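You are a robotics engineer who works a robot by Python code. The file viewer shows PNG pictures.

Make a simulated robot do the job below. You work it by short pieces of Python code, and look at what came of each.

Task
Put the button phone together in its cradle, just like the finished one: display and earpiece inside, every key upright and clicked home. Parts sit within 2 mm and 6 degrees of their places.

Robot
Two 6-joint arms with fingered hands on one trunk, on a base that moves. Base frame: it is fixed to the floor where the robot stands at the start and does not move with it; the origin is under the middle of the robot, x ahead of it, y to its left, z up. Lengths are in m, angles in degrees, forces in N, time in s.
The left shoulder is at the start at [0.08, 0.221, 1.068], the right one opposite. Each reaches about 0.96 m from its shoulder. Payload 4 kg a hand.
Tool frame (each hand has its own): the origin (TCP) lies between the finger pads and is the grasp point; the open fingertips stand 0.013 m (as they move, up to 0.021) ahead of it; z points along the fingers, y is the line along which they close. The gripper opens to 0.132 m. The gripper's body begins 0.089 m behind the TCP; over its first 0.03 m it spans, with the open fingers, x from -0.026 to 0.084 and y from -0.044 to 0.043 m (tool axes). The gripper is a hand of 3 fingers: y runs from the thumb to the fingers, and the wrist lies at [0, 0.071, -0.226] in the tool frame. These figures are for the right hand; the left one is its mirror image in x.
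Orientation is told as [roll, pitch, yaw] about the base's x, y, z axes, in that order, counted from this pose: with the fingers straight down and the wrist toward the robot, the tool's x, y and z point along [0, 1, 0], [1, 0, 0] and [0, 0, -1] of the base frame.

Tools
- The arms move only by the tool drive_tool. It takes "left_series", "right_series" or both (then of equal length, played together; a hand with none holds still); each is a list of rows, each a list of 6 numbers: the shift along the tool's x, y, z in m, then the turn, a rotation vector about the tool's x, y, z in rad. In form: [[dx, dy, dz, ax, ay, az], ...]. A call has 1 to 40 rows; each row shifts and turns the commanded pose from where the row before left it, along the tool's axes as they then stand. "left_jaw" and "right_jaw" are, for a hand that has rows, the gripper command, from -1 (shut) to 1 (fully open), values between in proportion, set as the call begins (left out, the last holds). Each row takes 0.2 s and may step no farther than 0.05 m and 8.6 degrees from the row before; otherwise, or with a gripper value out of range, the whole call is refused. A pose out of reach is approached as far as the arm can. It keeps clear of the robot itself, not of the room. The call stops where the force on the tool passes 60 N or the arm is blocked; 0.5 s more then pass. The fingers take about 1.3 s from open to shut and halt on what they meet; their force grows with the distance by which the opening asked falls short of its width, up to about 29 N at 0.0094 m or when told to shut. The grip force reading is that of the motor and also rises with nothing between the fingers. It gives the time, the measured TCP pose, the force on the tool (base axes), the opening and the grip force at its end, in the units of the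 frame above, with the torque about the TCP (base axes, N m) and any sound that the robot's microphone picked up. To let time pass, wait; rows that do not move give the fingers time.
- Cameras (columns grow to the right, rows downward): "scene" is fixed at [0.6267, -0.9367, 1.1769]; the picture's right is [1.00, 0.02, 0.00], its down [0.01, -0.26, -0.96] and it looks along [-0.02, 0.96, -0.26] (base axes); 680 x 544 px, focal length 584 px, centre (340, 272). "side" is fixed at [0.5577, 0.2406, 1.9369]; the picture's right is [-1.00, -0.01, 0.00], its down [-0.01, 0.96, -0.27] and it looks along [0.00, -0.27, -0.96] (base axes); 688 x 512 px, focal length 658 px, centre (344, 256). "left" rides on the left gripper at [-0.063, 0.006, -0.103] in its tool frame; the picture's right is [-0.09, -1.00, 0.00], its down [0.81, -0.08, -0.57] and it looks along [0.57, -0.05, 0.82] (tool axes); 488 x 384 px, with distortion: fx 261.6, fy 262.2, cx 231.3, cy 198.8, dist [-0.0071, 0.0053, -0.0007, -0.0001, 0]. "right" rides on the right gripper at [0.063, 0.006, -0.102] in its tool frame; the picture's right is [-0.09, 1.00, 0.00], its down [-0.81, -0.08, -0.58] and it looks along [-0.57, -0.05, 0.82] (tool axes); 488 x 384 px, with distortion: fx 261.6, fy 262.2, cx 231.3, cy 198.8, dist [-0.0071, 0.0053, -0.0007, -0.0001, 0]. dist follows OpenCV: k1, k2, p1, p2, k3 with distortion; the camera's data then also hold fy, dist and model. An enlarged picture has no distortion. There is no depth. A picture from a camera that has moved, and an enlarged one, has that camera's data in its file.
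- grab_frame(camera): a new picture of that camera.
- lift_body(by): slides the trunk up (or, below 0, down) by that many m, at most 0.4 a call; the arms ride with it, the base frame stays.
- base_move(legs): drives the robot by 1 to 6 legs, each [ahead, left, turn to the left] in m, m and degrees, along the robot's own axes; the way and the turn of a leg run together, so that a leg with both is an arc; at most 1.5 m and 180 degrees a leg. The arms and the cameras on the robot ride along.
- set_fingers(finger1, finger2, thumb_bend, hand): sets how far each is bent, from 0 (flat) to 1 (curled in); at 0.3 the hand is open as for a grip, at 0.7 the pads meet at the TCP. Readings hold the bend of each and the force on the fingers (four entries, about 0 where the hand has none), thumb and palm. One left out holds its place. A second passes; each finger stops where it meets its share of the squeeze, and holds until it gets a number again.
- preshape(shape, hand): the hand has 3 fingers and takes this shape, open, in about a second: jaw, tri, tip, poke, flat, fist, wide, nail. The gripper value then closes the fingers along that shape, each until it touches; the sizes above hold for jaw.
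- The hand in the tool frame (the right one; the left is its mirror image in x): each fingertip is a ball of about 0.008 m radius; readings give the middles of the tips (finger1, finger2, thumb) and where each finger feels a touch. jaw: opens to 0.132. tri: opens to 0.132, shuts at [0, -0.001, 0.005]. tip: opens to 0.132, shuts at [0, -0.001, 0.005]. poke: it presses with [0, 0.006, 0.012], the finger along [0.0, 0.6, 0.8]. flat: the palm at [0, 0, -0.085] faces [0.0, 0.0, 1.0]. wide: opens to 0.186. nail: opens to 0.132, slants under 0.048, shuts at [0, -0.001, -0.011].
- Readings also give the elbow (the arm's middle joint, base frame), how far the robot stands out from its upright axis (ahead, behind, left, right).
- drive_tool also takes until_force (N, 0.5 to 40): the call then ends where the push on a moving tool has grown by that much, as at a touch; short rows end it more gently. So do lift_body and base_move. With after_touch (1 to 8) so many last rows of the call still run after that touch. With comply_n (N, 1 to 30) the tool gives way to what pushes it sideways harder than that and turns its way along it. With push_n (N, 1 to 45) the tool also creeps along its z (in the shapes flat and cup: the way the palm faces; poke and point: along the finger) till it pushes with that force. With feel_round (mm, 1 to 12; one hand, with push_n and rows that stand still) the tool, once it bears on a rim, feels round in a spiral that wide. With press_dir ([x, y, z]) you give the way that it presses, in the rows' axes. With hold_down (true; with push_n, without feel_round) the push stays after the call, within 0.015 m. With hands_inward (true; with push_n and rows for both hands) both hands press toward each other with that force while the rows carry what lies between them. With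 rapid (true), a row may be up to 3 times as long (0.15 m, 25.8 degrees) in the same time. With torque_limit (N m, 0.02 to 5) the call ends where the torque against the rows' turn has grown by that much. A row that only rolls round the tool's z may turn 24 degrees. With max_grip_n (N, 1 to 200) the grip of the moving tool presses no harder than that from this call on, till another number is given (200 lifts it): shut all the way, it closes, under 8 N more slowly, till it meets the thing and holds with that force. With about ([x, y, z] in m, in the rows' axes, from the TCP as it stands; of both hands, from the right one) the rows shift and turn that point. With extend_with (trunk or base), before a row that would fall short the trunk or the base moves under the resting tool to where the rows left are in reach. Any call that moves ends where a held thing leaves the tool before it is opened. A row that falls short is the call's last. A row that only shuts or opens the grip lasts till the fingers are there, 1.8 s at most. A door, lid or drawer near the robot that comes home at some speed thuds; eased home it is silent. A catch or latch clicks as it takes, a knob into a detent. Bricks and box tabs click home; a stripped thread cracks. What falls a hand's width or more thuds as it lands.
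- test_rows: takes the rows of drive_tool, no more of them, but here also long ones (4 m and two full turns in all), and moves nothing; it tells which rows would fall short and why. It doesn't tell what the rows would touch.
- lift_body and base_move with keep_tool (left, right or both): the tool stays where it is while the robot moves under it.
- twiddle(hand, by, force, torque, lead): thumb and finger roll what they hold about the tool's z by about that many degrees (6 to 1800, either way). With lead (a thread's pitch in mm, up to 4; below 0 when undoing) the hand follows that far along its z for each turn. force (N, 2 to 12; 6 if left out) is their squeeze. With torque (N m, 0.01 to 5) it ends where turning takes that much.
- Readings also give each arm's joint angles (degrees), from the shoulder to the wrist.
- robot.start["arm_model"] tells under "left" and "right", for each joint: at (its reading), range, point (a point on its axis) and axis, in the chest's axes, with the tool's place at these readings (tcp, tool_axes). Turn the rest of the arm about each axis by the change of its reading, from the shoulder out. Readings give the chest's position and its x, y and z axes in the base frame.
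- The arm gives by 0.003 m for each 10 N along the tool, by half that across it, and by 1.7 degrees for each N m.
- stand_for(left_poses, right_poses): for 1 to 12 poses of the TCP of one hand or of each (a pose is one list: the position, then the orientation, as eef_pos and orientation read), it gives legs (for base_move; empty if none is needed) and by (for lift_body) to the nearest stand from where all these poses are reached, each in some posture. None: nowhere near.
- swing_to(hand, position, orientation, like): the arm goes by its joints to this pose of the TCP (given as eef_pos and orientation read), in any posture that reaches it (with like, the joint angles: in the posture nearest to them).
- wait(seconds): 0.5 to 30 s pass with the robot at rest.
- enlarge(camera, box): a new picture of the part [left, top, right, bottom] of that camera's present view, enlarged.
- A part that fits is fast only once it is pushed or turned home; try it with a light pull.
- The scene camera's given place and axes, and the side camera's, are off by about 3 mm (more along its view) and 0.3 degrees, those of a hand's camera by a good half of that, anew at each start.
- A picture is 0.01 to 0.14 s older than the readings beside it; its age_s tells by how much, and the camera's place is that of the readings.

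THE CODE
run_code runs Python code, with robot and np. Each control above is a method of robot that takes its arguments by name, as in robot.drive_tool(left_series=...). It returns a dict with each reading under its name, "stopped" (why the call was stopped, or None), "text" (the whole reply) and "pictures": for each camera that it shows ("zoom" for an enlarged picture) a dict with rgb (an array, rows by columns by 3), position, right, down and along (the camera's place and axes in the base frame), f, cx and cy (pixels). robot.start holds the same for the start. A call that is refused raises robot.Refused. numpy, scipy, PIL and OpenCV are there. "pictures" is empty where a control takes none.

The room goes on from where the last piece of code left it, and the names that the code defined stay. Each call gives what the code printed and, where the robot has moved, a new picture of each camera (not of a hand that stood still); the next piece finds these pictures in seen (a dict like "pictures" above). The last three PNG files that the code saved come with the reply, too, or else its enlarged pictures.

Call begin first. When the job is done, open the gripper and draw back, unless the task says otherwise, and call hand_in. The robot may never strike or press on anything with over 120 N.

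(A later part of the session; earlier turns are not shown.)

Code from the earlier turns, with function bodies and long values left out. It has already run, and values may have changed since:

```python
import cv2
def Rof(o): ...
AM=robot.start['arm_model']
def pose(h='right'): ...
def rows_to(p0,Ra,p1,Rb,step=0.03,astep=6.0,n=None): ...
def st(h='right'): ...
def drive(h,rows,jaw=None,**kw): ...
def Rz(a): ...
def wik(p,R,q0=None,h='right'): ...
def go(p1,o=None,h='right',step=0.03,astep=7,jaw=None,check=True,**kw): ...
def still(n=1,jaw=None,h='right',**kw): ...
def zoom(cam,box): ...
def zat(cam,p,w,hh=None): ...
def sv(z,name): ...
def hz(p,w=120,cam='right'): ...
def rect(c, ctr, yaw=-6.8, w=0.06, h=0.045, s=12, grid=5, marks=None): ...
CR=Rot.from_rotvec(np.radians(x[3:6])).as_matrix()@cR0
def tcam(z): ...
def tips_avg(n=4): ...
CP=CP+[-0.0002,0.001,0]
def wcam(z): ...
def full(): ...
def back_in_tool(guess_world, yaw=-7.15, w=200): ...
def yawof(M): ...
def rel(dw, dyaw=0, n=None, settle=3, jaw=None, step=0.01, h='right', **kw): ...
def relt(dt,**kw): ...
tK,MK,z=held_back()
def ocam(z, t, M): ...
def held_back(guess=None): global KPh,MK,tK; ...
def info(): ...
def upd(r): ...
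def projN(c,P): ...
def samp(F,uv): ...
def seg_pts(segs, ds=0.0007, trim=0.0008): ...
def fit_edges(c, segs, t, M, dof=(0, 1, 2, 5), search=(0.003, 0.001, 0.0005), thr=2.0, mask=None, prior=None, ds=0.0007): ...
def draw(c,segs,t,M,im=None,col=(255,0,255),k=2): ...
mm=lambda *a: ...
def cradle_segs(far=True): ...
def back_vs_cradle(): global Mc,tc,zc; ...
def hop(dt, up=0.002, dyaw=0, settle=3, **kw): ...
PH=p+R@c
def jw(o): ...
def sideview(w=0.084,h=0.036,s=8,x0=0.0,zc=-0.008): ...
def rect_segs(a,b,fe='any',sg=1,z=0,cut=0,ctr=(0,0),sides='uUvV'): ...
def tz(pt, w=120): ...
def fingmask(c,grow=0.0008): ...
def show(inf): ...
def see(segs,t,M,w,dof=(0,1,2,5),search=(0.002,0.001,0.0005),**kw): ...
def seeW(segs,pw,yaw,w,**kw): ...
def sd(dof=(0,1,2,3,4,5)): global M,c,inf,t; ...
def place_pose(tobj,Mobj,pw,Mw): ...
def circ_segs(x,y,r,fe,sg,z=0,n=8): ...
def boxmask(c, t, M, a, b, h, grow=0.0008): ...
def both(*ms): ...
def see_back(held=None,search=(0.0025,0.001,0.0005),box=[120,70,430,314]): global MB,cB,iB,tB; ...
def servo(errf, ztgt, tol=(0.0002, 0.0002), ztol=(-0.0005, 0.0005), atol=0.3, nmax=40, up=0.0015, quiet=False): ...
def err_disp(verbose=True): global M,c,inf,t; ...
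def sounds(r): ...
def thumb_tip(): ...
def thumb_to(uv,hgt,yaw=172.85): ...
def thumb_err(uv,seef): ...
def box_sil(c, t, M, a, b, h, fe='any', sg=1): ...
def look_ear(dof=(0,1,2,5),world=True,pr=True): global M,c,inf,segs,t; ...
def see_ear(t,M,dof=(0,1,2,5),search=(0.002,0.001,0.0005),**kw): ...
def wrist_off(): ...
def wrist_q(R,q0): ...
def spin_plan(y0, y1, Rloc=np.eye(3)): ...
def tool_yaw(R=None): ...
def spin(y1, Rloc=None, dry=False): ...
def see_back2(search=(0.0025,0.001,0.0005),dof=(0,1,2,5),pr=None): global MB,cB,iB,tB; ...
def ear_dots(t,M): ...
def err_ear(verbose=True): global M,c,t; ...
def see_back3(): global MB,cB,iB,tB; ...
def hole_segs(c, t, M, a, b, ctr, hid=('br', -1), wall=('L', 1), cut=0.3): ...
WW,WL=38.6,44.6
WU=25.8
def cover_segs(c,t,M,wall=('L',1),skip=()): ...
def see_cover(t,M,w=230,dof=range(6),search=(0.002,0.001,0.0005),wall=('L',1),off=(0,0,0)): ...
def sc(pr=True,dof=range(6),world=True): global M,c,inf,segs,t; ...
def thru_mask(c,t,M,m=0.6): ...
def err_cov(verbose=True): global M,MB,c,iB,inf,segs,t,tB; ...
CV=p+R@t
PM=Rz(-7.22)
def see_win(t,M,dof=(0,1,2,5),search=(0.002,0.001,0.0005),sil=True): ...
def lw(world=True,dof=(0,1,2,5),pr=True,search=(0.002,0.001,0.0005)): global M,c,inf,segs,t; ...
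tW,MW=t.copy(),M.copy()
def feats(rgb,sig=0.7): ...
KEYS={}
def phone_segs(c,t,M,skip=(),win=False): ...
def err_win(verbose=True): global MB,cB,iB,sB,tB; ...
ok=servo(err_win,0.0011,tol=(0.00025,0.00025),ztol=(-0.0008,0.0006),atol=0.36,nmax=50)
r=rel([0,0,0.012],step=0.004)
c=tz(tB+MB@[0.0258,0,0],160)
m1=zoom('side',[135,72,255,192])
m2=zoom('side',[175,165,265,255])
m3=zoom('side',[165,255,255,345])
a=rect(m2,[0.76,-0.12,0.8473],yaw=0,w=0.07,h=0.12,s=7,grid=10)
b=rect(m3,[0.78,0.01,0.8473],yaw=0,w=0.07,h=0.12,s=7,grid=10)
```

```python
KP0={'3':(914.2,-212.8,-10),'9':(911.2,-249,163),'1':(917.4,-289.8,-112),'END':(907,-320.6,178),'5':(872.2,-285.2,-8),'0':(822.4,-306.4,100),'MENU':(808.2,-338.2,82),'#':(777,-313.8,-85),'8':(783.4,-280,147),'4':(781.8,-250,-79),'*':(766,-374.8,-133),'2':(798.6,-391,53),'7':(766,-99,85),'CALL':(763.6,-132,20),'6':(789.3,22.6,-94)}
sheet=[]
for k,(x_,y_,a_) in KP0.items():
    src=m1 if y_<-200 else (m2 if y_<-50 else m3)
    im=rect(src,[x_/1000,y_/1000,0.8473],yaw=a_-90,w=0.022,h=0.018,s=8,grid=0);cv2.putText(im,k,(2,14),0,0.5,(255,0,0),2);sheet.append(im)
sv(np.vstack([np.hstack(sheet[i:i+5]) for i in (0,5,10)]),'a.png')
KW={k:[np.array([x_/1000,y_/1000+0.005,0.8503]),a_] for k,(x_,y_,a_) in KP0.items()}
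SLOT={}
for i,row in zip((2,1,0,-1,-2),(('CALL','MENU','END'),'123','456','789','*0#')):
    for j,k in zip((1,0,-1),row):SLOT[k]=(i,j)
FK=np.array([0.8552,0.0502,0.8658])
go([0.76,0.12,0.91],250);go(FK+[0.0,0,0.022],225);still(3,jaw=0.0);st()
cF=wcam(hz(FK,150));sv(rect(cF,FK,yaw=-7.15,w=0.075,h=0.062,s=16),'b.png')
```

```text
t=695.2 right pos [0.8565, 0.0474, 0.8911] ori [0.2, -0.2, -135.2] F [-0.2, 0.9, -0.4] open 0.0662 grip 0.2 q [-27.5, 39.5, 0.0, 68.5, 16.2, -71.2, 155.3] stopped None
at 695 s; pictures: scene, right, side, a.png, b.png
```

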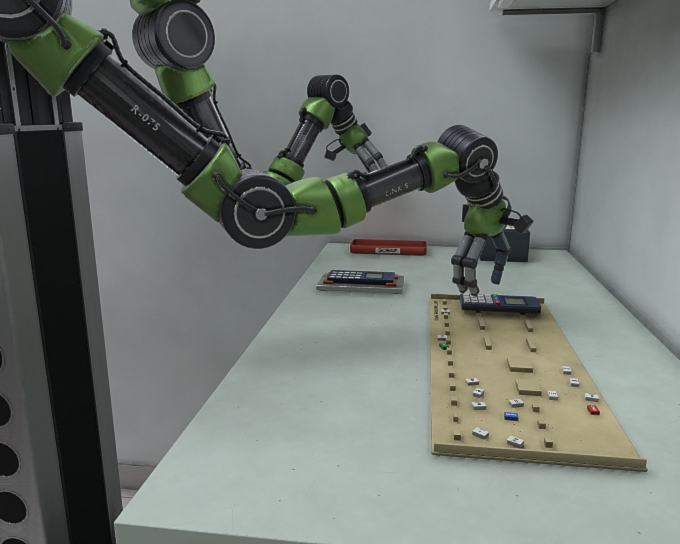

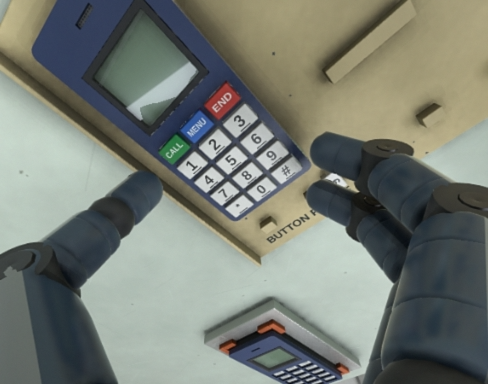

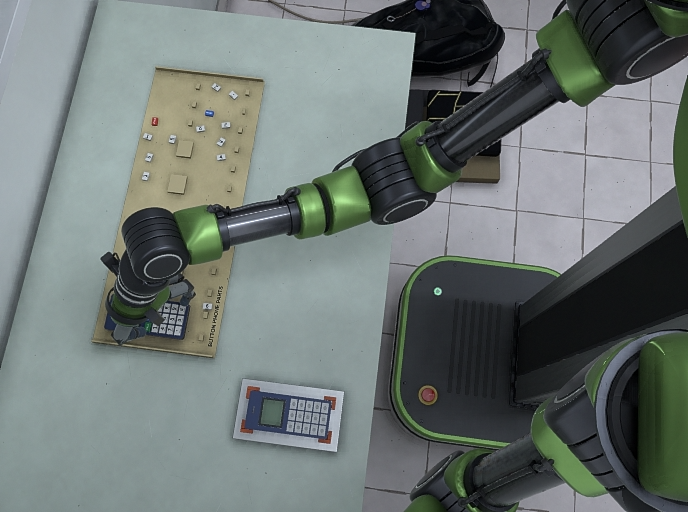

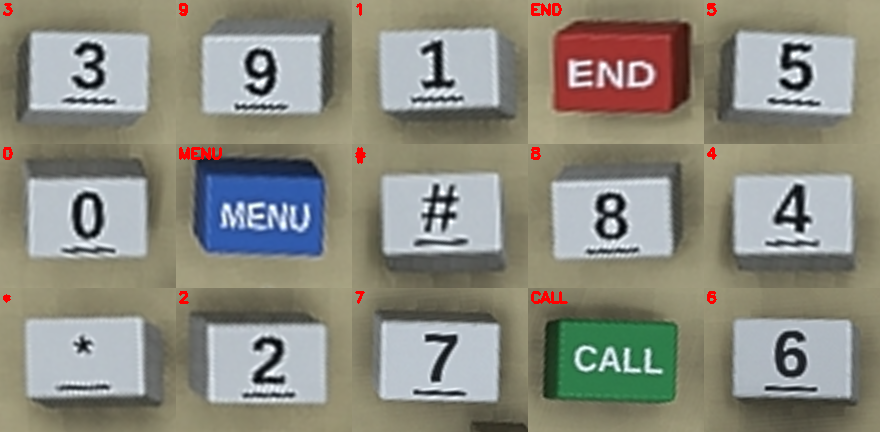

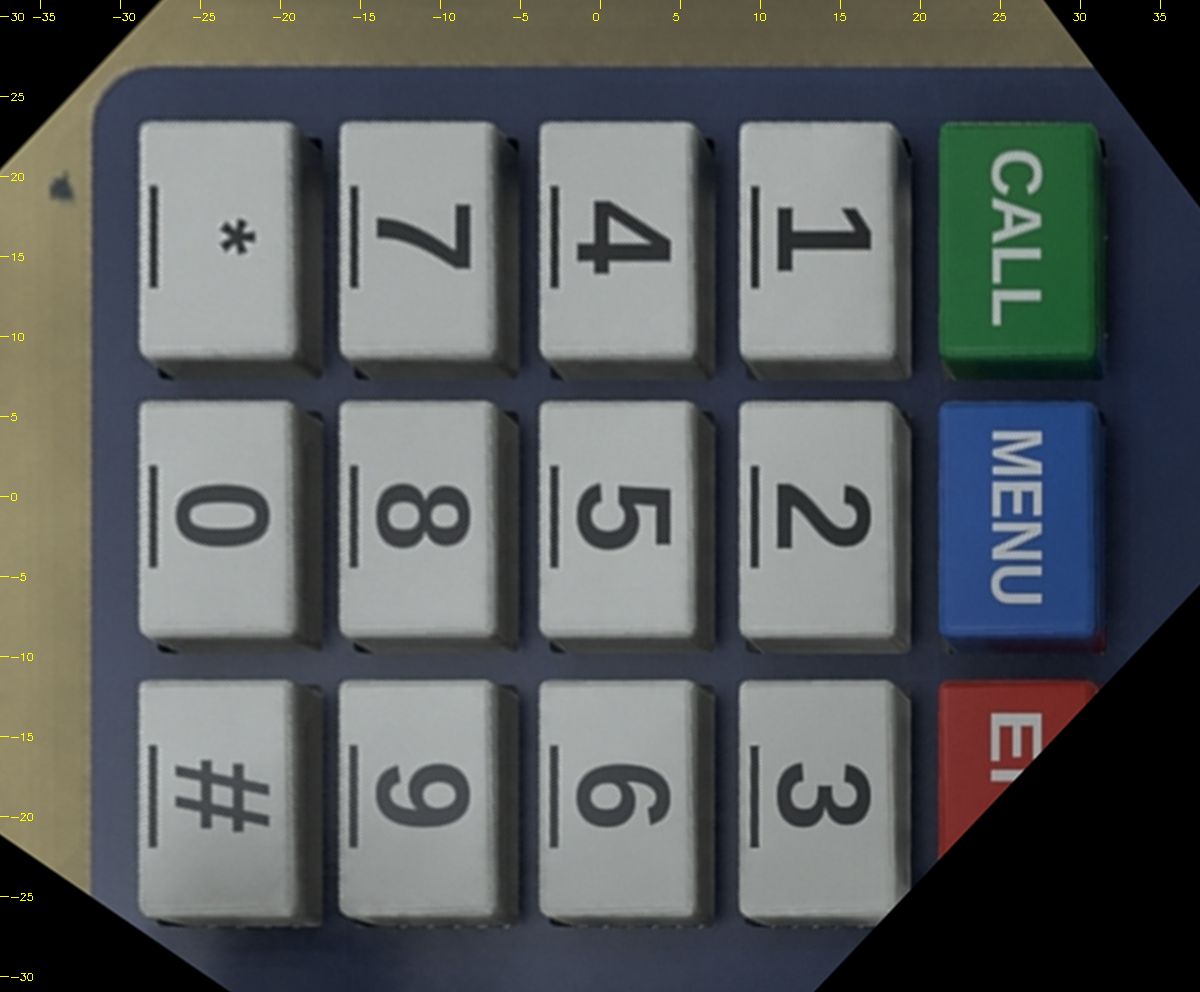

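```python
import inspect
st();info()
s=robot.grab_frame(camera='side')['pictures']['side'];sv(s,'a.png')
s=robot.grab_frame(camera='right')['pictures']['right'];sv(cv2.resize(s['rgb'],None,fx=2,fy=2,interpolation=cv2.INTER_CUBIC),'b.png')
z=zat('side',[0.83,-0.25,0.85],150);sv(z,'c.png')
print(CP,CR,FK)
```

```text
t=695.2 right pos [0.8565, 0.0474, 0.8911] ori [0.2, -0.2, -135.2] F [-0.2, 0.9, -0.4] open 0.0662 grip 0.2 q [-27.5, 39.5, 0.0, 68.5, 16.2, -71.2, 155.3] stopped None
  tips [[11.9, 40.7, 1.8], [-11.7, 40.6, 0.4], [0.3, -41.8, -0.6]] touch [] F [-0.04, -0.14, -0.31] ff [0.1, 0.0, 0.1, 0.0, 0.1, 0.1] open 0.0662
[ 0.0619  0.0052 -0.1   ] [[-0.0938 -0.8144 -0.5727]
 [ 0.9956 -0.0762 -0.0547]
 [ 0.0009 -0.5753  0.8179]] [0.8552 0.0502 0.8658]
at 695 s; pictures: a.png, b.png, c.png
```

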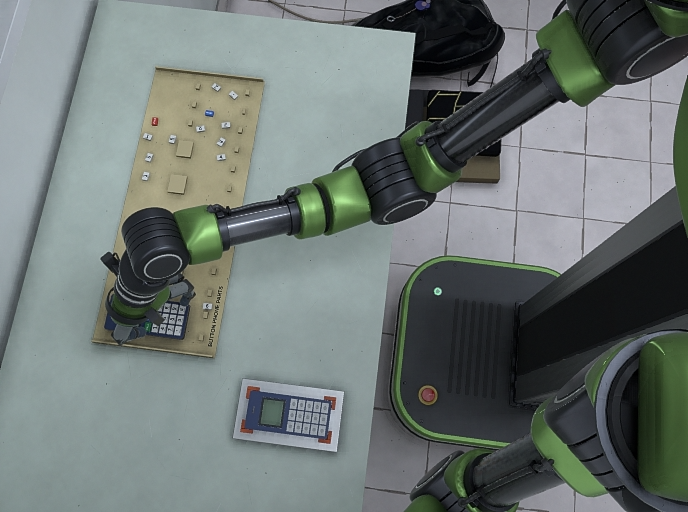

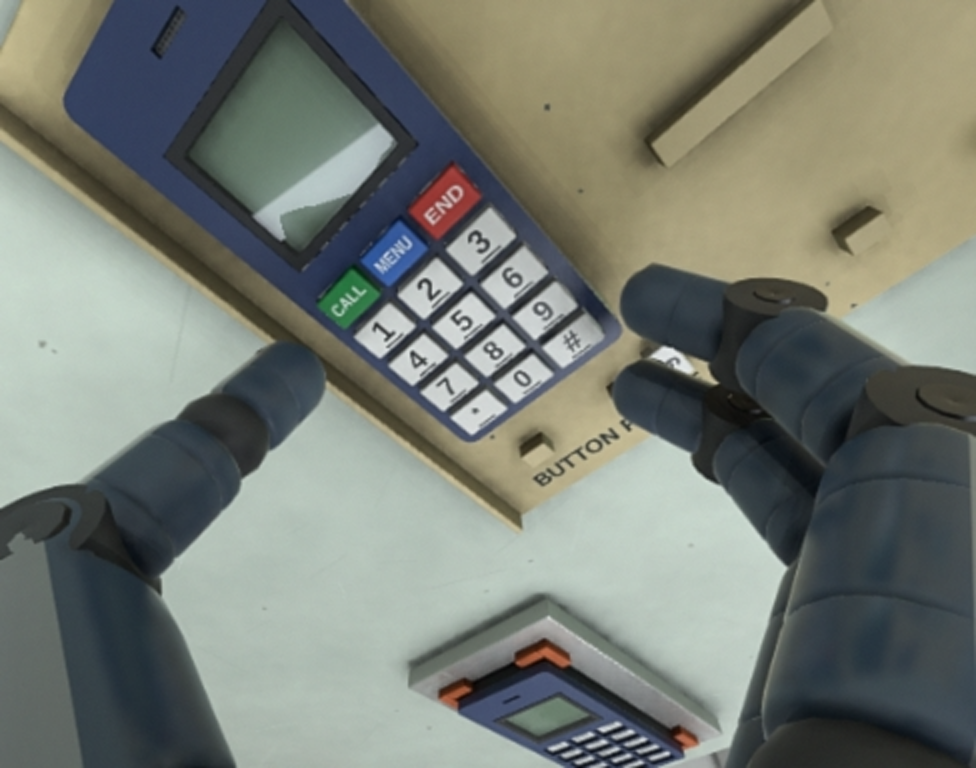

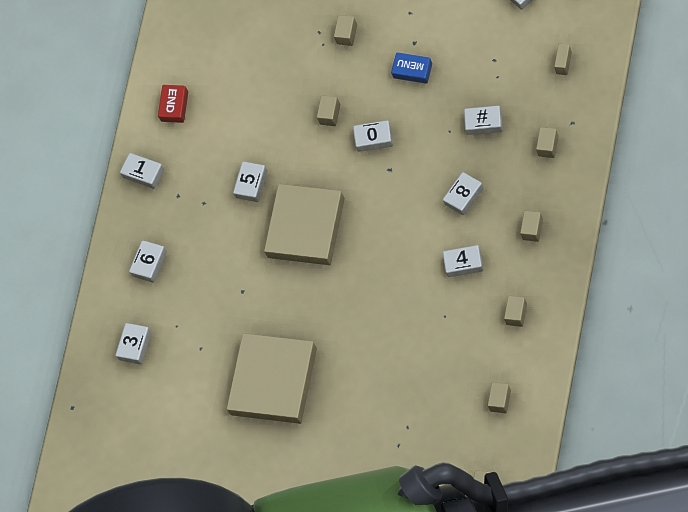

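```python
import time
rel([0,0,0.03],settle=0)
still(1,jaw=jw(0.014));info()
k=KW['#'];R=Rof([0,0,k[1]+270]);go(k[0]+[0,0,0.04]-R@mm(6.4,-2,-3.5),R)
go(k[0]+[0,0,0.012]-R@mm(6.4,-2,-3.5),R,step=0.01);still(2);st();info()
c=tz(mm(6.4,-2,5),110);sv(c,'a.png')
p,R=pose();z=zat('scene',p,60);sv(z,'b.png')
```

```text
  tips [[12.2, 14.3, -10.8], [-12.0, 15.0, -11.0], [0.6, -15.5, -11.9]] touch [] F [-0.06, -0.01, 0.08] ff [0.0, 0.1, 0.0, 0.0, 0.0, 0.0] open 0.014
t=703.1 right pos [0.7724, -0.3046, 0.8627] ori [0.2, -0.4, -175.2] F [0.7, -1.1, -0.5] open 0.0139 grip 0.0 q [4.7, 18.1, 0.0, 98.4, 10.6, -78.1, 164.8] stopped None
  tips [[11.4, 15.4, -10.8], [-12.0, 15.0, -11.0], [0.6, -15.5, -11.9]] touch [] F [0.7, -0.5, 0.06] ff [0.0, 0.0, 0.0, 0.0, 0.0, 0.1] open 0.0139
at 703 s; pictures: scene, right, side, a.png, b.png
```

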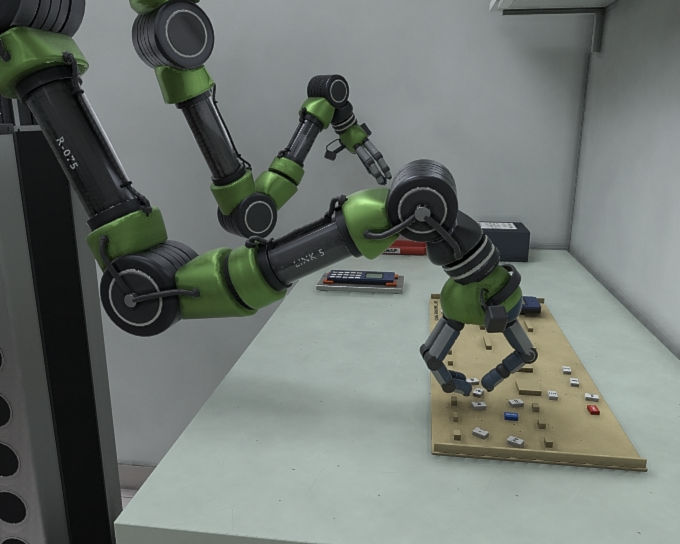

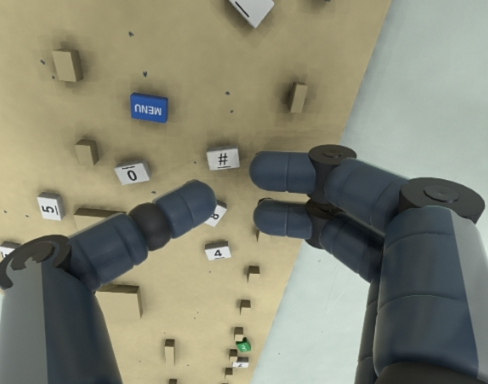

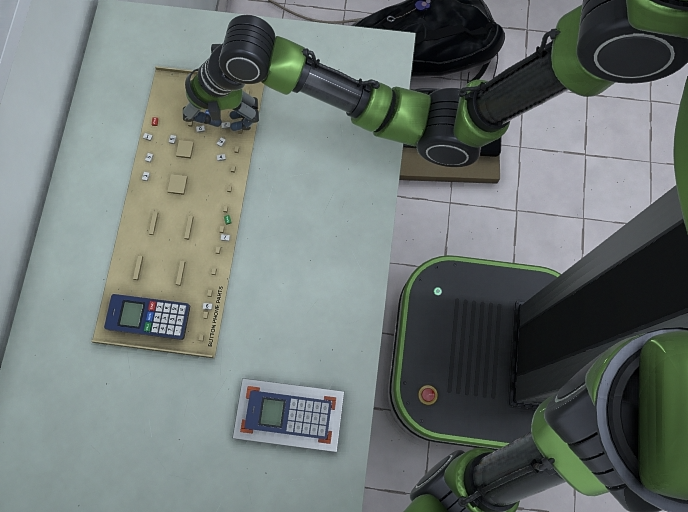

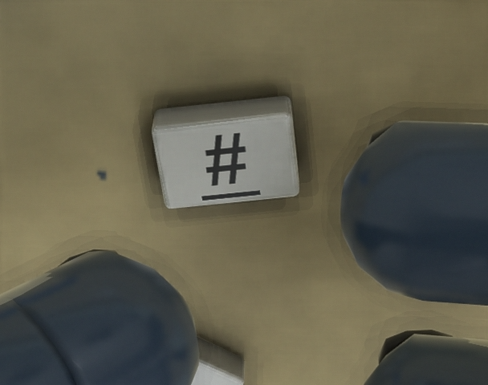

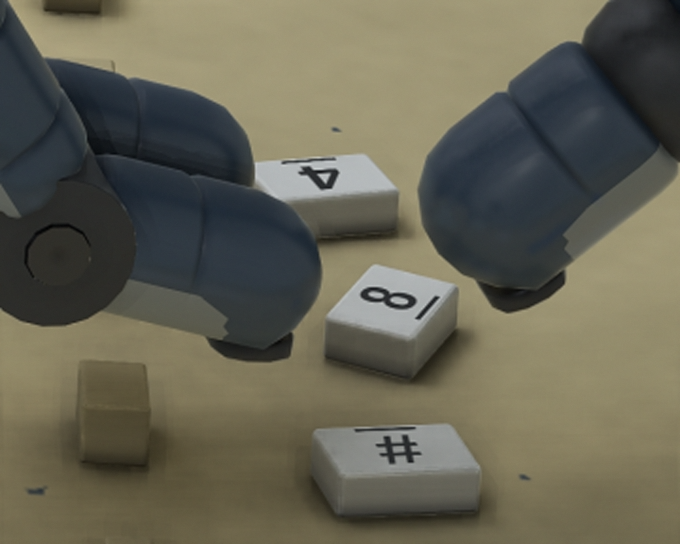

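```python
KA,KB,KH=9.9,14.9,5.3
def key_segs(c,t,M,cut=1.0):
    o=M.T@(c['position']-t);S_=[]
    for sd_,vis in (('u',o[0]<-KA/2000),('U',o[0]>KA/2000),('v',o[1]<-KB/2000),('V',o[1]>KB/2000)):
        S_+=rect_segs(KA,KB,'any',1,z=-0.15,sides=sd_,cut=cut) if not vis else rect_segs(KA-0.3,KB-0.3,'I',1,z=-0.15,sides=sd_,cut=cut)
    return S_
def see_key(name,w=110,verbose=True,search=(0.003,0.001,0.0005)):
    global cK,tK,MK,iK,sK
    p,R=pose();k=KW[name];tK,MK=R.T@(k[0]-p),R.T@Rz(k[1])
    cK=tz(tK,w);sK=key_segs(cK,tK,MK)
    tK,MK,iK=fit_edges(cK,sK,tK,MK,dof=(0,1,5),search=search,mask=fingmask(cK,0.001),thr=3,ds=0.0004)
    if verbose:print(name,'tool',(tK*1000).round(2),'yaw',round(yawof(MK),2),show(iK))
    return tK,MK
see_key('#');sv(draw(cK,sK+rect_segs(KA,KB,z=-KH,sides='U'),tK,MK),'a.png')
t2,M2,i2=fit_edges(cK,sK,tK,MK,dof=(0,1,2,5),search=(0.0005,),thr=3,ds=0.0004);print(t2*1000,show(i2))
```

```text
# tool [ 6.04 -4.08 12.39] yaw -2.01 {'n': 85, 'N': 85, 'med': 0.49, 'inl': 54, 'per': {0: (-0.07, 28), 1: (-0.04, 27), 2: (0.2, 15), 3: (0.03, 15)}}
[ 6.5175 -3.9276 11.5349] {'n': 85, 'N': 85, 'med': 0.61, 'inl': 54, 'per': {0: (-0.06, 28), 1: (-0.13, 27), 2: (0.07, 15), 3: (0.05, 15)}}
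at 703 s; pictures: a.png
```

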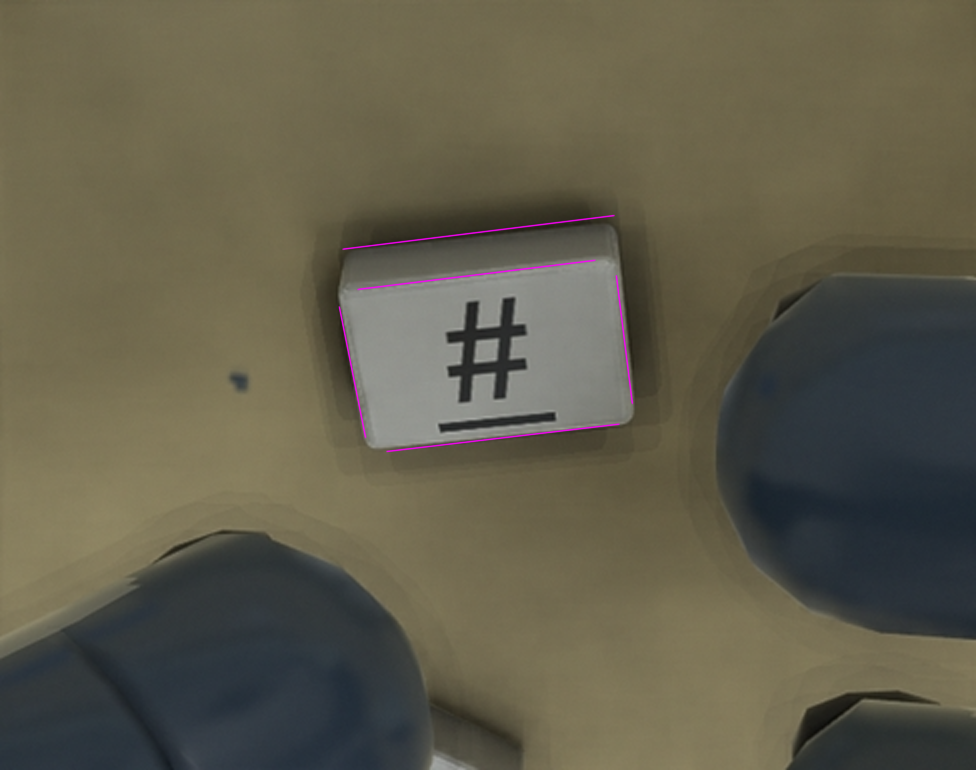

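```python
def key_to(name,tgt,kyaw=0,up=0,**kw):
    # move so that the key (as last seen) sits at tgt in the tool frame, with its up-direction at kyaw in the tool frame
    p,R=pose();pw=p+R@tK;da=(yawof(MK)-kyaw+180)%360-180
    R1=Rof([0,0,tool_yaw()-da]);KW[name]=[np.r_[pw[:2],KW[name][0][2]],yawof(R@MK)]
    rows=rows_to(p,R,pw-R1@tgt,R1,step=0.005)
    return drive('right',rows+[[0]*6]*3,**kw)
key_to('#',mm(6.4,-2,1.5));see_key('#');st()
a=draw(cK,sK,tK,MK,k=1)
key_to('#',mm(6.4,-2,-4));st();info();see_key('#')
sv(np.hstack([a,draw(cK,sK,tK,MK,k=1)]),'a.png')
p,R=pose();z=zat('scene',p,60);sv(z,'b.png')
```

```text
# tool [ 6.93 -2.78  0.96] yaw 1.15 {'n': 74, 'N': 85, 'med': 0.79, 'inl': 39, 'per': {0: (0.01, 17), 1: (0.07, 27), 2: (-0.03, 15), 3: (-0.09, 15)}}
t=704.4 right pos [0.774, -0.3049, 0.8513] ori [-0.3, -0.1, -173.2] F [-0.3, 0.5, -0.8] open 0.0139 grip 0.1 q [5.1, 17.8, 0.0, 97.1, 12.6, -76.8, 162.5] stopped None
t=705.5 right pos [0.7744, -0.303, 0.8475] ori [0.2, 0.3, -174.4] F [0.3, -0.5, 1.9] open 0.0139 grip 0.0 q [4.6, 17.4, 0.0, 96.8, 11.4, -75.4, 163.5] stopped None
  tips [[11.4, 15.4, -10.8], [-12.0, 15.0, -11.0], [0.6, -15.5, -11.9]] touch [None, [-10.5, 19.2, -3.5], None] F [0.31, 0.23, 0.7] ff [0.0, 0.9, 0.0, 0.0, 0.1, 0.0] open 0.0139
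# tool [ 8.26 -1.75 -2.76] yaw -0.04 {'n': 53, 'N': 85, 'med': 0.23, 'inl': 30, 'per': {0: (0.0, 16), 1: (0.41, 7), 2: (0.01, 15), 3: (0.16, 15)}}
at 706 s; pictures: scene, right, side, a.png, b.png
```

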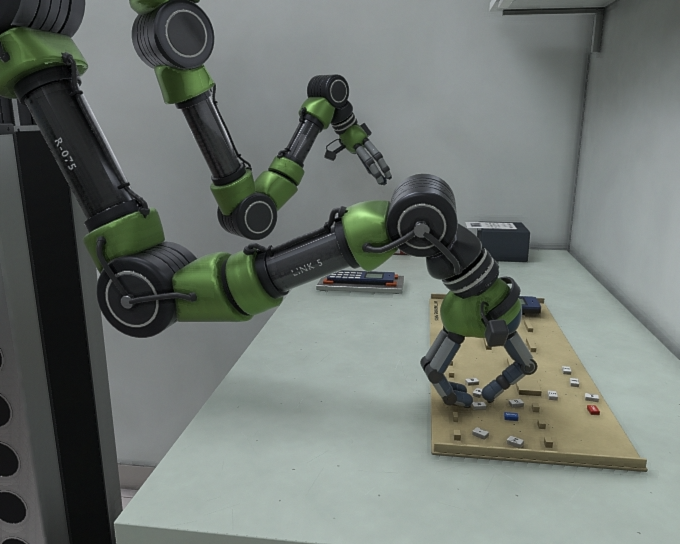

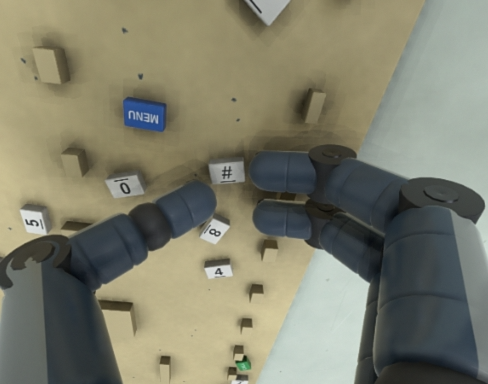

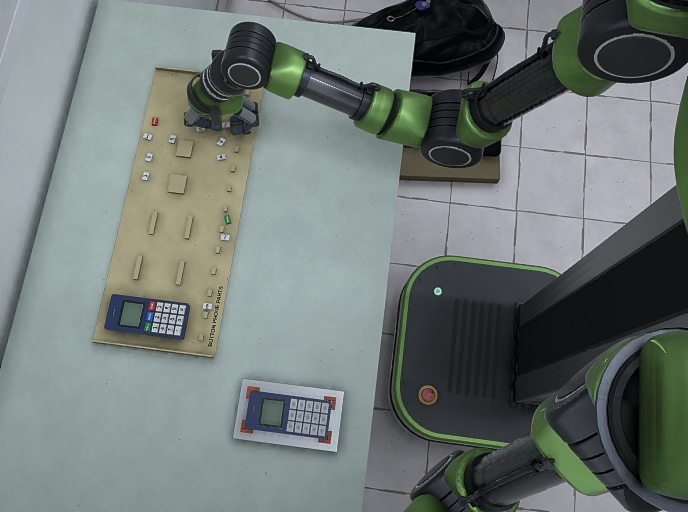

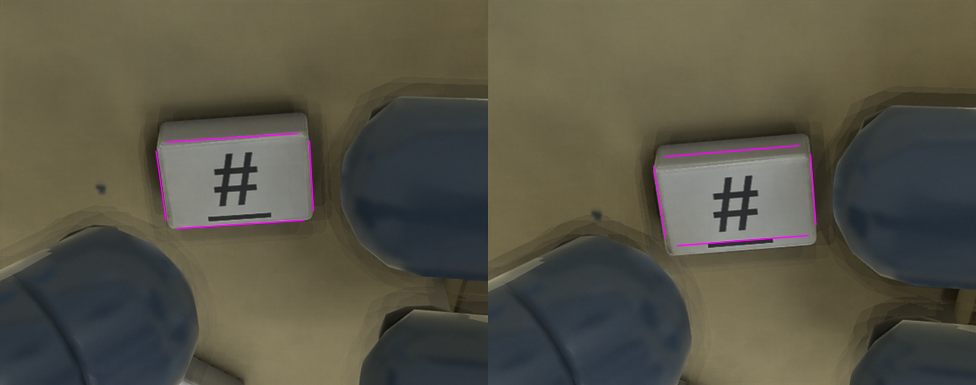

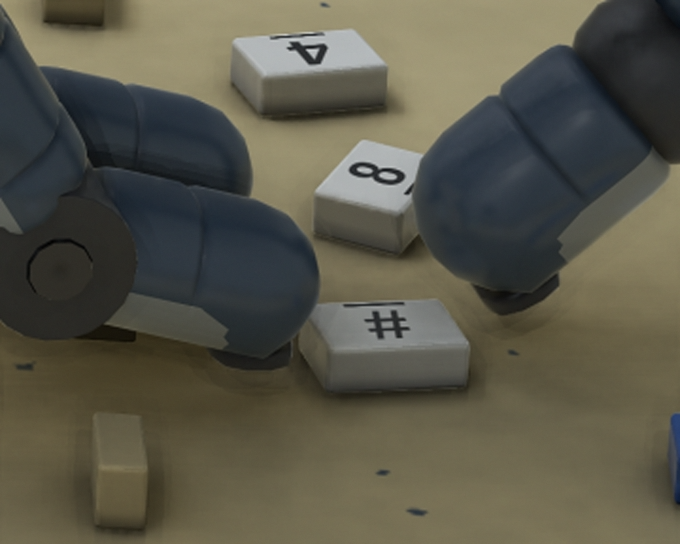

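```python
cK0=cK
r=still(6,jaw=-1,max_grip_n=4);st();info()
c=tz(mm(6.4,-2,-3),82);p,R=pose();z=zat('scene',p,60)
r=rel([0,0,0.002],step=0.001,settle=2);st();info()
c2=tz(mm(6.4,-2,-3),82);z2=zat('scene',p,60)
sv(np.hstack([c['rgb'],c2['rgb']]),'a.png');sv(np.hstack([z['rgb'],z2['rgb']]),'b.png')
```

```text
t=707.3 right pos [0.7744, -0.303, 0.8472] ori [0.2, 0.3, -174.4] F [0.7, -0.3, 0.1] open 0.0 grip 3.7 q [4.6, 17.3, 0.0, 96.8, 11.4, -75.3, 163.4] stopped None
  tips [[12.5, 4.1, -11.4], [-11.5, 4.8, -12.0], [-0.1, -5.3, -13.1]] touch [] F [0.09, 0.07, 0.18] ff [0.0, 0.0, 0.0, 0.1, 0.0, 0.0] open 0.0
t=708.2 right pos [0.7752, -0.3033, 0.8487] ori [0.2, 0.3, -174.4] F [0.3, 0.1, -0.2] open 0.0 grip 4.4 q [4.7, 17.6, 0.0, 96.7, 11.4, -75.5, 163.5] stopped None
  tips [[12.5, 4.1, -11.4], [-11.5, 4.8, -12.0], [-0.1, -5.3, -13.1]] touch [] F [0.21, 0.12, 0.17] ff [0.0, 0.0, 0.0, 0.0, 0.0, 0.0] open 0.0
at 708 s; pictures: scene, right, side, a.png, b.png
```

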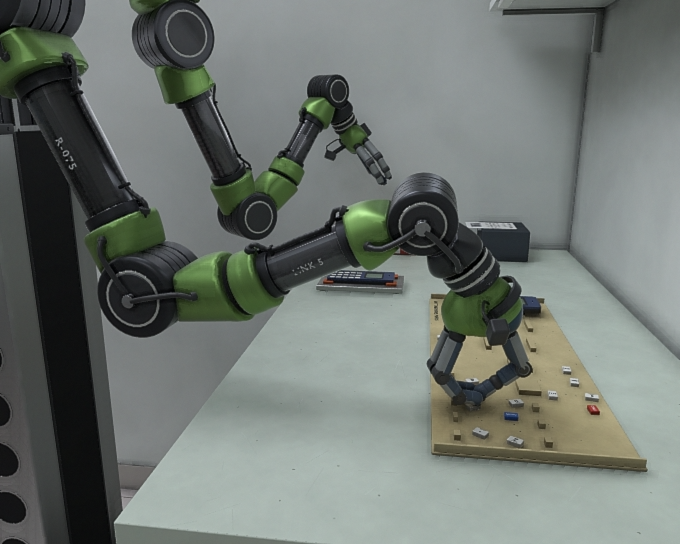

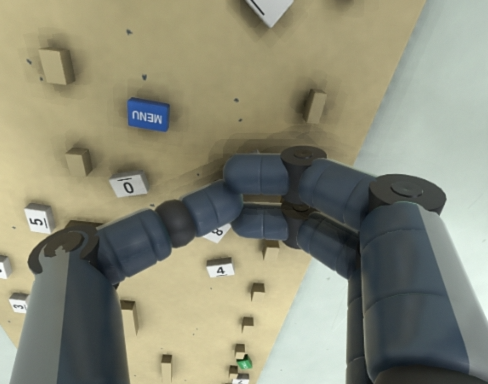

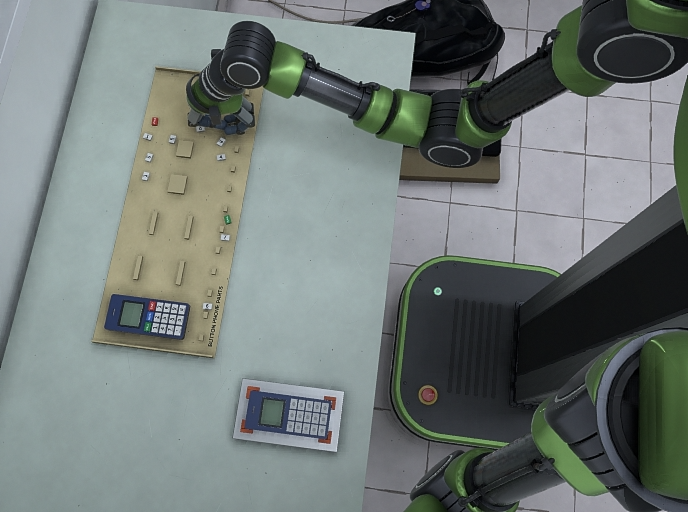

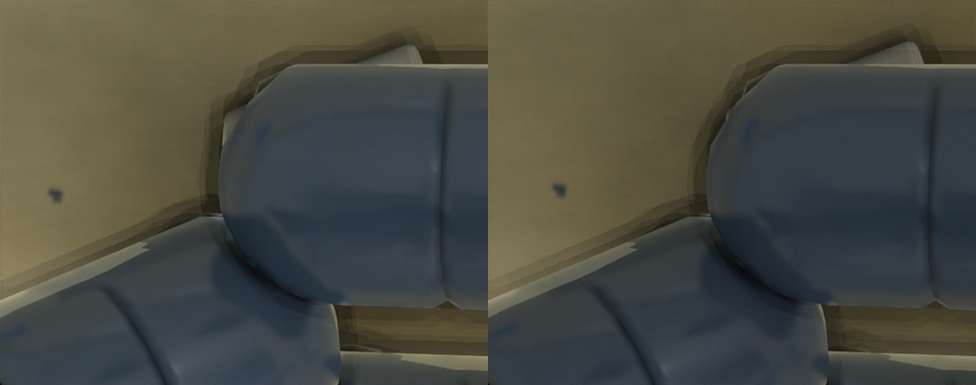

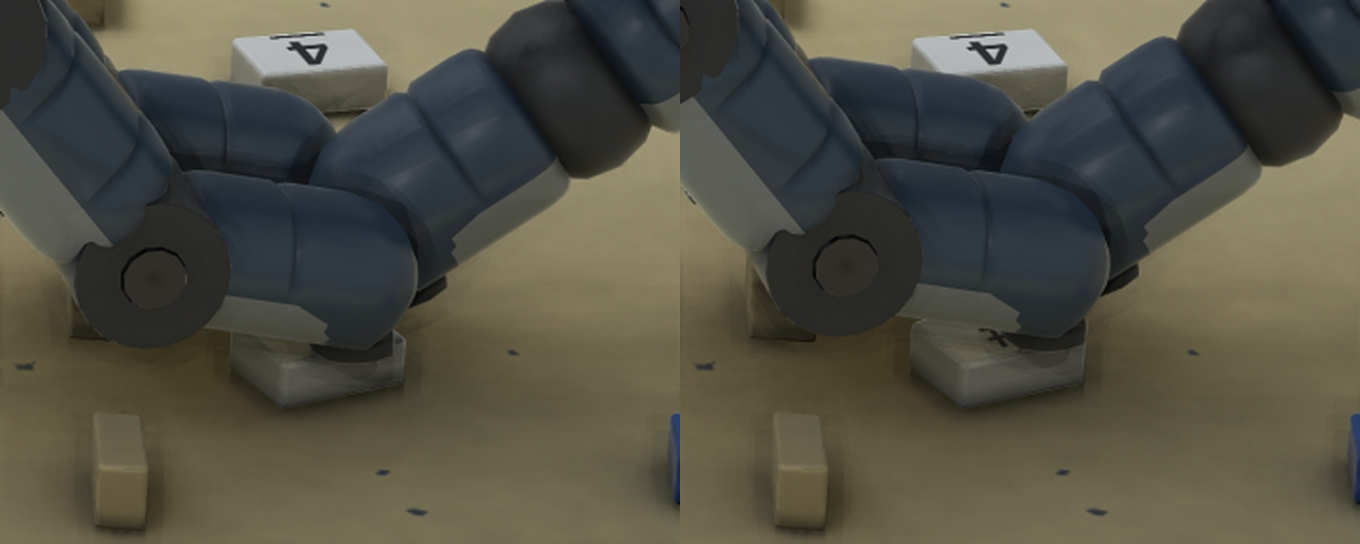

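```python
rel([0,0,0.012],step=0.003,settle=0)
still(1,jaw=jw(0.014),max_grip_n=200);still(2);st();info()
c=tz(mm(6,3,12),140);sv(c,'a.png')
p,R=pose();sv(rect(wcam(zoom('right',[115,70,365,267])),[0.775,-0.305,0.8503],yaw=0,w=0.08,h=0.07,s=10),'b.png')
```

```text
t=710.9 right pos [0.7763, -0.3047, 0.8604] ori [0.2, 0.3, -174.4] F [0.4, 1.0, 0.1] open 0.0139 grip 0.2 q [4.8, 18.2, 0.0, 97.9, 11.4, -77.3, 163.7] stopped None
  tips [[12.6, 15.7, -10.6], [-11.6, 14.9, -11.1], [-0.1, -16.8, -12.0]] touch [] F [-0.1, -0.21, -0.21] ff [0.0, 0.0, 0.0, 0.1, 0.1, 0.0] open 0.0139
at 711 s; pictures: scene, right, side, a.png, b.png
```

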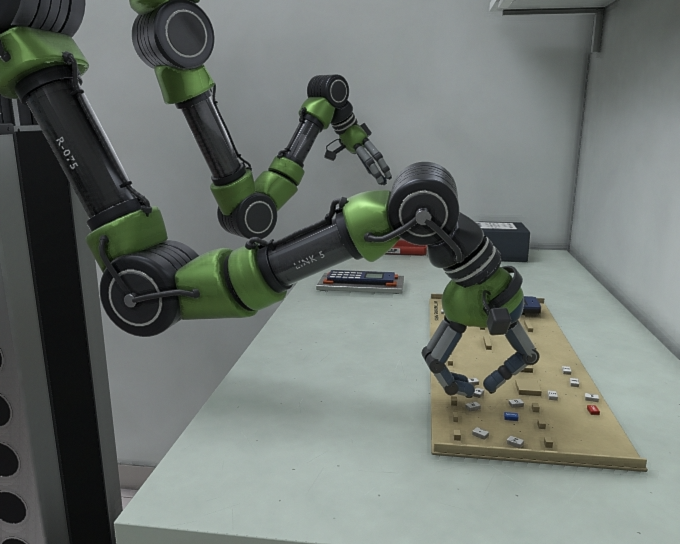

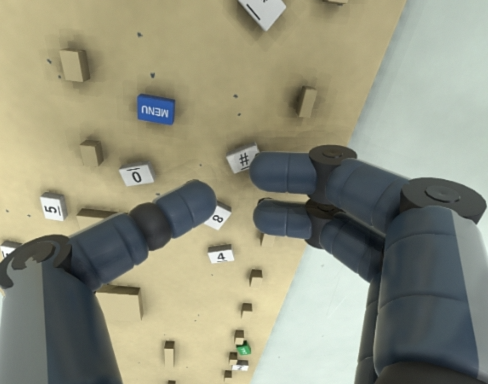

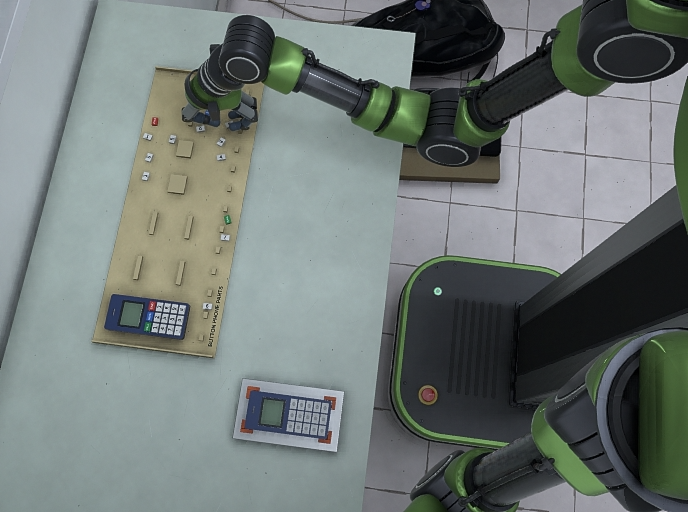

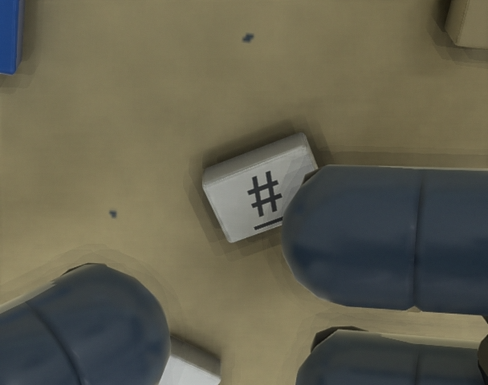

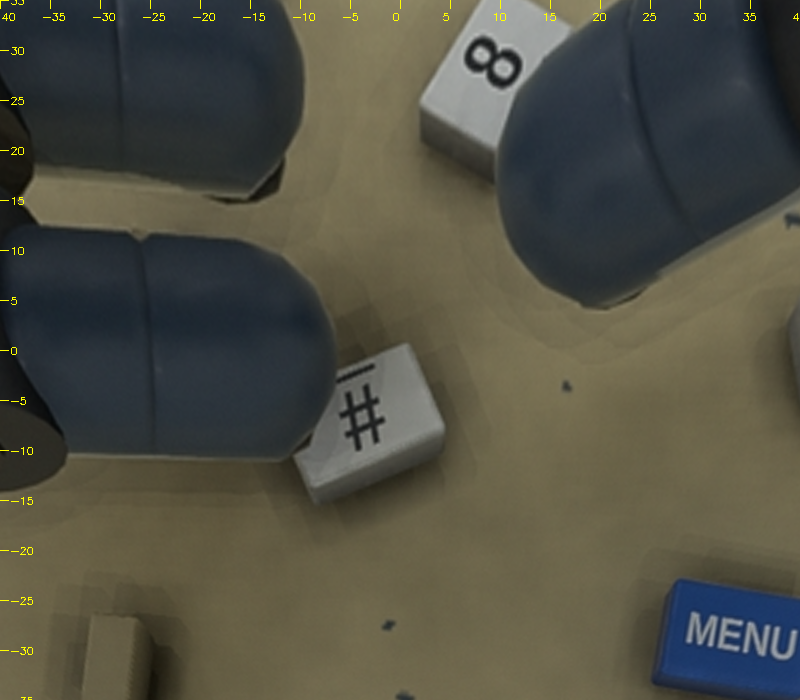

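```python
KW['#']=[np.array([0.771,-0.3115,0.8503]),-65]
BLK=[(x,y,6.5,10.5) for x,y in [(740,-375),(745,-337),(750,-299),(754,-261),(759,-223),(764,-185),(768,-147),(773,-109),(777,-71),(782,-33),(787,5),(791,42),(796,80),(832,-387),(837,-350),(842,-313)]]+[(848,-262,26,31),(857,-197,29,34),(810,-413,220,4)]
def boxd(P,c,a,b,yaw):
    q=(P-c)@Rz(yaw)[:2,:2];d=np.abs(q)-[a/2,b/2]
    return np.linalg.norm(np.clip(d,0,None),axis=1)+np.clip(d.max(1),None,0)
def gclear(name,yaw,side,extra=5,ctr=None,up=None):
    k=KW[name];ctr=k[0][:2]*1000 if ctr is None else np.array(ctr);up=k[1] if up is None else up
    w=KB if round((yaw-up)/90)%2 else KA
    R=Rof([0,0,yaw])[:2,:2];yb=w/2+3.5+extra/2;res=[]
    def seg(x,y0,y1):return ctr+np.array([[x-6.4*side,y] for y in np.linspace(y0,y1,12)])@R.T
    parts={'f':seg(12*side,w/2+3,yb+7),'free':seg(-12*side,5 if w<12 else 9,yb+7),'th':seg(0,-w/2-3,-yb-3)}
    for pn,P in parts.items():
        for b in BLK:res.append((boxd(P,np.array(b[:2]),b[2],b[3],-6.8).min()-5.7,pn,b[:2]))
        for n,kk in KW.items():
            if n!=name and n not in KEYS.values():res.append((boxd(P,kk[0][:2]*1000,KA,KB,kk[1]).min()-5.2,pn,n))
    return min(res,key=lambda r:r[0])
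def reach(p,yaw):
    out=''
    for b,q0 in (('A',[0,25,0,90,-30,-70,-120]),('B',[0,25,0,90,30,-70,120])):
        q,e,_=wik(p,Rof([0,0,yaw]),q0)
        if np.max(np.abs(e))<1e-3 and (q[6]<0)==(b=='A'):out+=b
    return out
print(wik(KW['#'][0],Rof([0,0,205]),[0,25,0,90,30,-70,120])[:2])
```

```text
(array([  8.0718,  19.2752,   0.    ,  94.5544,  24.7807, -82.0025, 143.3746]), np.float64(2.5629637927846194e-12))
at 711 s; pictures: none, as the robot has not moved
```

```python
def reach(p,yaw):
    out=''
    for b,q0 in (('A',[0,25,0,90,-30,-70,-120]),('B',[0,25,0,90,30,-70,120])):
        q,e,_=wik(p,Rof([0,0,yaw]),q0)
        if e<1e-4 and (q[6]<0)==(b=='A'):out+=b+'(%d,%d,%d)'%tuple(q[4:])
    return out
def options():
  for n,k in KW.items():
    if n in KEYS.values():continue
    print(n,(k[0][:2]*1000).round(),round(k[1]))
    for d,pl in ((180,'S173'),(270,'L263'),(0,'S353'),(90,'L83')):
        y=(k[1]+d)%360;rc=reach(k[0],y)
        if rc:print('    ',pl,round(y),rc,[(s,round(g[0],1),g[1],g[2]) for s in (1,-1) for g in [gclear(n,y,s)]])
options()
print(AM['right']['range'])
for y in (82.8,172.8,262.8,352.8):print(y,[reach(CV+PM@mm(u,v,5),y) for u,v in((-56,-18),(-6,18))])
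```

```text
3 [ 914. -208.] -10
     S173 170 A(-8,-62,-167) [(1, np.float64(18.5), 'f', '9'), (-1, np.float64(5.5), 'free', '9')]
     L263 260 A(-139,85,-88)B(40,-85,91) [(1, np.float64(3.2), 'f', '9'), (-1, np.float64(4.0), 'f', '9')]
9 [ 911. -244.] 163
     S353 163 A(-11,-63,-162) [(1, np.float64(3.9), 'free', '3'), (-1, np.float64(14.9), 'free', '5')]
     L83 253 B(39,-84,96) [(1, np.float64(6.4), 'th', '3'), (-1, np.float64(6.6), 'free', '1')]
1 [ 917. -285.] -112
     L263 158 A(-12,-61,-160) [(1, np.float64(4.4), 'free', '9'), (-1, np.float64(4.3), 'free', 'END')]
     S353 248 B(39,-81,96) [(1, np.float64(0.8), 'f', 'END'), (-1, np.float64(3.5), 'f', 'END')]
END [ 907. -316.] 178
     L263 88 A(-40,-85,-87)B(139,85,92) [(1, np.float64(-0.1), 'free', '1'), (-1, np.float64(1.2), 'f', '1')]
     S353 178 B(5,-61,171) [(1, np.float64(6.8), 'free', '1'), (-1, np.float64(19.7), 'f', '5')]
5 [ 872. -280.] -8
     L263 262 A(-139,96,-89)B(40,-96,90) [(1, np.float64(1.3), 'th', (848, -262)), (-1, np.float64(6.8), 'f', (848, -262))]
     L83 82 A(-40,-98,-86)B(139,98,93) [(1, np.float64(2.1), 'f', (848, -262)), (-1, np.float64(-10.7), 'free', (848, -262))]
0 [ 822. -301.] 100
     S173 280 A(-140,113,-103)B(39,-113,76) [(1, np.float64(0.6), 'free', 'MENU'), (-1, np.float64(-8.3), 'free', (842, -313))]
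     S353 100 A(-39,-94,-109) [(1, np.float64(-1.5), 'free', (848, -262)), (-1, np.float64(5.2), 'f', (848, -262))]
     L83 190 B(13,-73,159) [(1, np.float64(9.4), 'free', '8'), (-1, np.float64(-3.2), 'th', (842, -313))]
MENU [ 808. -333.] 82
     S173 262 A(-138,107,-89)B(41,-107,90) [(1, np.float64(11.1), 'th', '0'), (-1, np.float64(3.4), 'free', (837, -350))]
     S353 82 A(-41,-103,-97)B(138,103,82) [(1, np.float64(3.5), 'free', (842, -313)), (-1, np.float64(3.4), 'f', '0')]
# [ 771. -312.] -65
     S173 115 A(-34,-90,-125) [(1, np.float64(-0.8), 'f', (750, -299)), (-1, np.float64(-6.2), 'free', (750, -299))]
     L263 205 B(24,-82,143) [(1, np.float64(-8.6), 'free', (750, -299)), (-1, np.float64(2.7), 'f', (750, -299))]
8 [ 783. -275.] 147
     S353 147 A(-19,-78,-151) [(1, np.float64(-6.1), 'free', '4'), (-1, np.float64(4.9), 'f', '4')]
     L83 237 B(37,-94,118) [(1, np.float64(3.1), 'free', (754, -261)), (-1, np.float64(6.4), 'free', '#')]
4 [ 782. -245.] -79
     S173 101 A(-40,-100,-108) [(1, np.float64(5.5), 'f', (759, -223)), (-1, np.float64(-3.3), 'free', (759, -223))]
     L263 191 B(10,-75,164) [(1, np.float64(-4.1), 'free', (759, -223)), (-1, np.float64(1.2), 'free', '8')]
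* [ 766. -370.] -133
     L263 137 A(-19,-78,-151) [(1, np.float64(4.1), 'f', (740, -375)), (-1, np.float64(-7.8), 'free', (740, -375))]
     S353 227 B(37,-94,118) [(1, np.float64(-6.3), 'free', (740, -375)), (-1, np.float64(1.1), 'f', (740, -375))]
2 [ 799. -386.] 53
     S173 233 B(38,-94,110) [(1, np.float64(-0.6), 'f', (810, -413)), (-1, np.float64(-7.0), 'free', (810, -413))]
     S353 53 A(-39,-114,-76)B(140,114,103) [(1, np.float64(-0.6), 'free', (832, -387)), (-1, np.float64(6.9), 'free', '*')]
     L83 143 A(-14,-73,-158) [(1, np.float64(2.5), 'f', '*'), (-1, np.float64(4.0), 'th', (810, -413))]
7 [766. -94.] 85
     S173 265 B(39,-99,111) [(1, np.float64(-6.4), 'f', (773, -109)), (-1, np.float64(-1.0), 'th', (777, -71))]
     L83 175 A(-13,-76,-161) [(1, np.float64(6.4), 'th', (777, -71)), (-1, np.float64(-3.0), 'th', (773, -109))]
CALL [ 764. -127.] 20
     S173 200 B(8,-76,168) [(1, np.float64(-4.0), 'th', (773, -109)), (-1, np.float64(-6.0), 'free', (768, -147))]
     L83 110 A(-41,-103,-105) [(1, np.float64(-7.1), 'free', (773, -109)), (-1, np.float64(-3.9), 'th', (768, -147))]
6 [789.  28.] -94
     L263 176 A(-20,-74,-149) [(1, np.float64(0.9), 'free', (791, 42)), (-1, np.float64(-0.5), 'free', (787, 5))]
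     S353 266 B(36,-89,116) [(1, np.float64(-2.9), 'f', (787, 5)), (-1, np.float64(-3.8), 'f', (787, 5))]
[[-107.0, 107.0], [-66.0, 124.0], [0.0, 0.0], [2.0, 147.0], [-164.0, 164.0], [-115.0, 115.0], [-172.0, 172.0]]
82.8 ['', '']
172.8 ['A(-34,-93,-126)', 'A(-33,-87,-125)']
262.8 ['B(23,-84,145)', 'B(25,-80,142)']
352.8 ['', '']
at 711 s; pictures: none, as the robot has not moved
```

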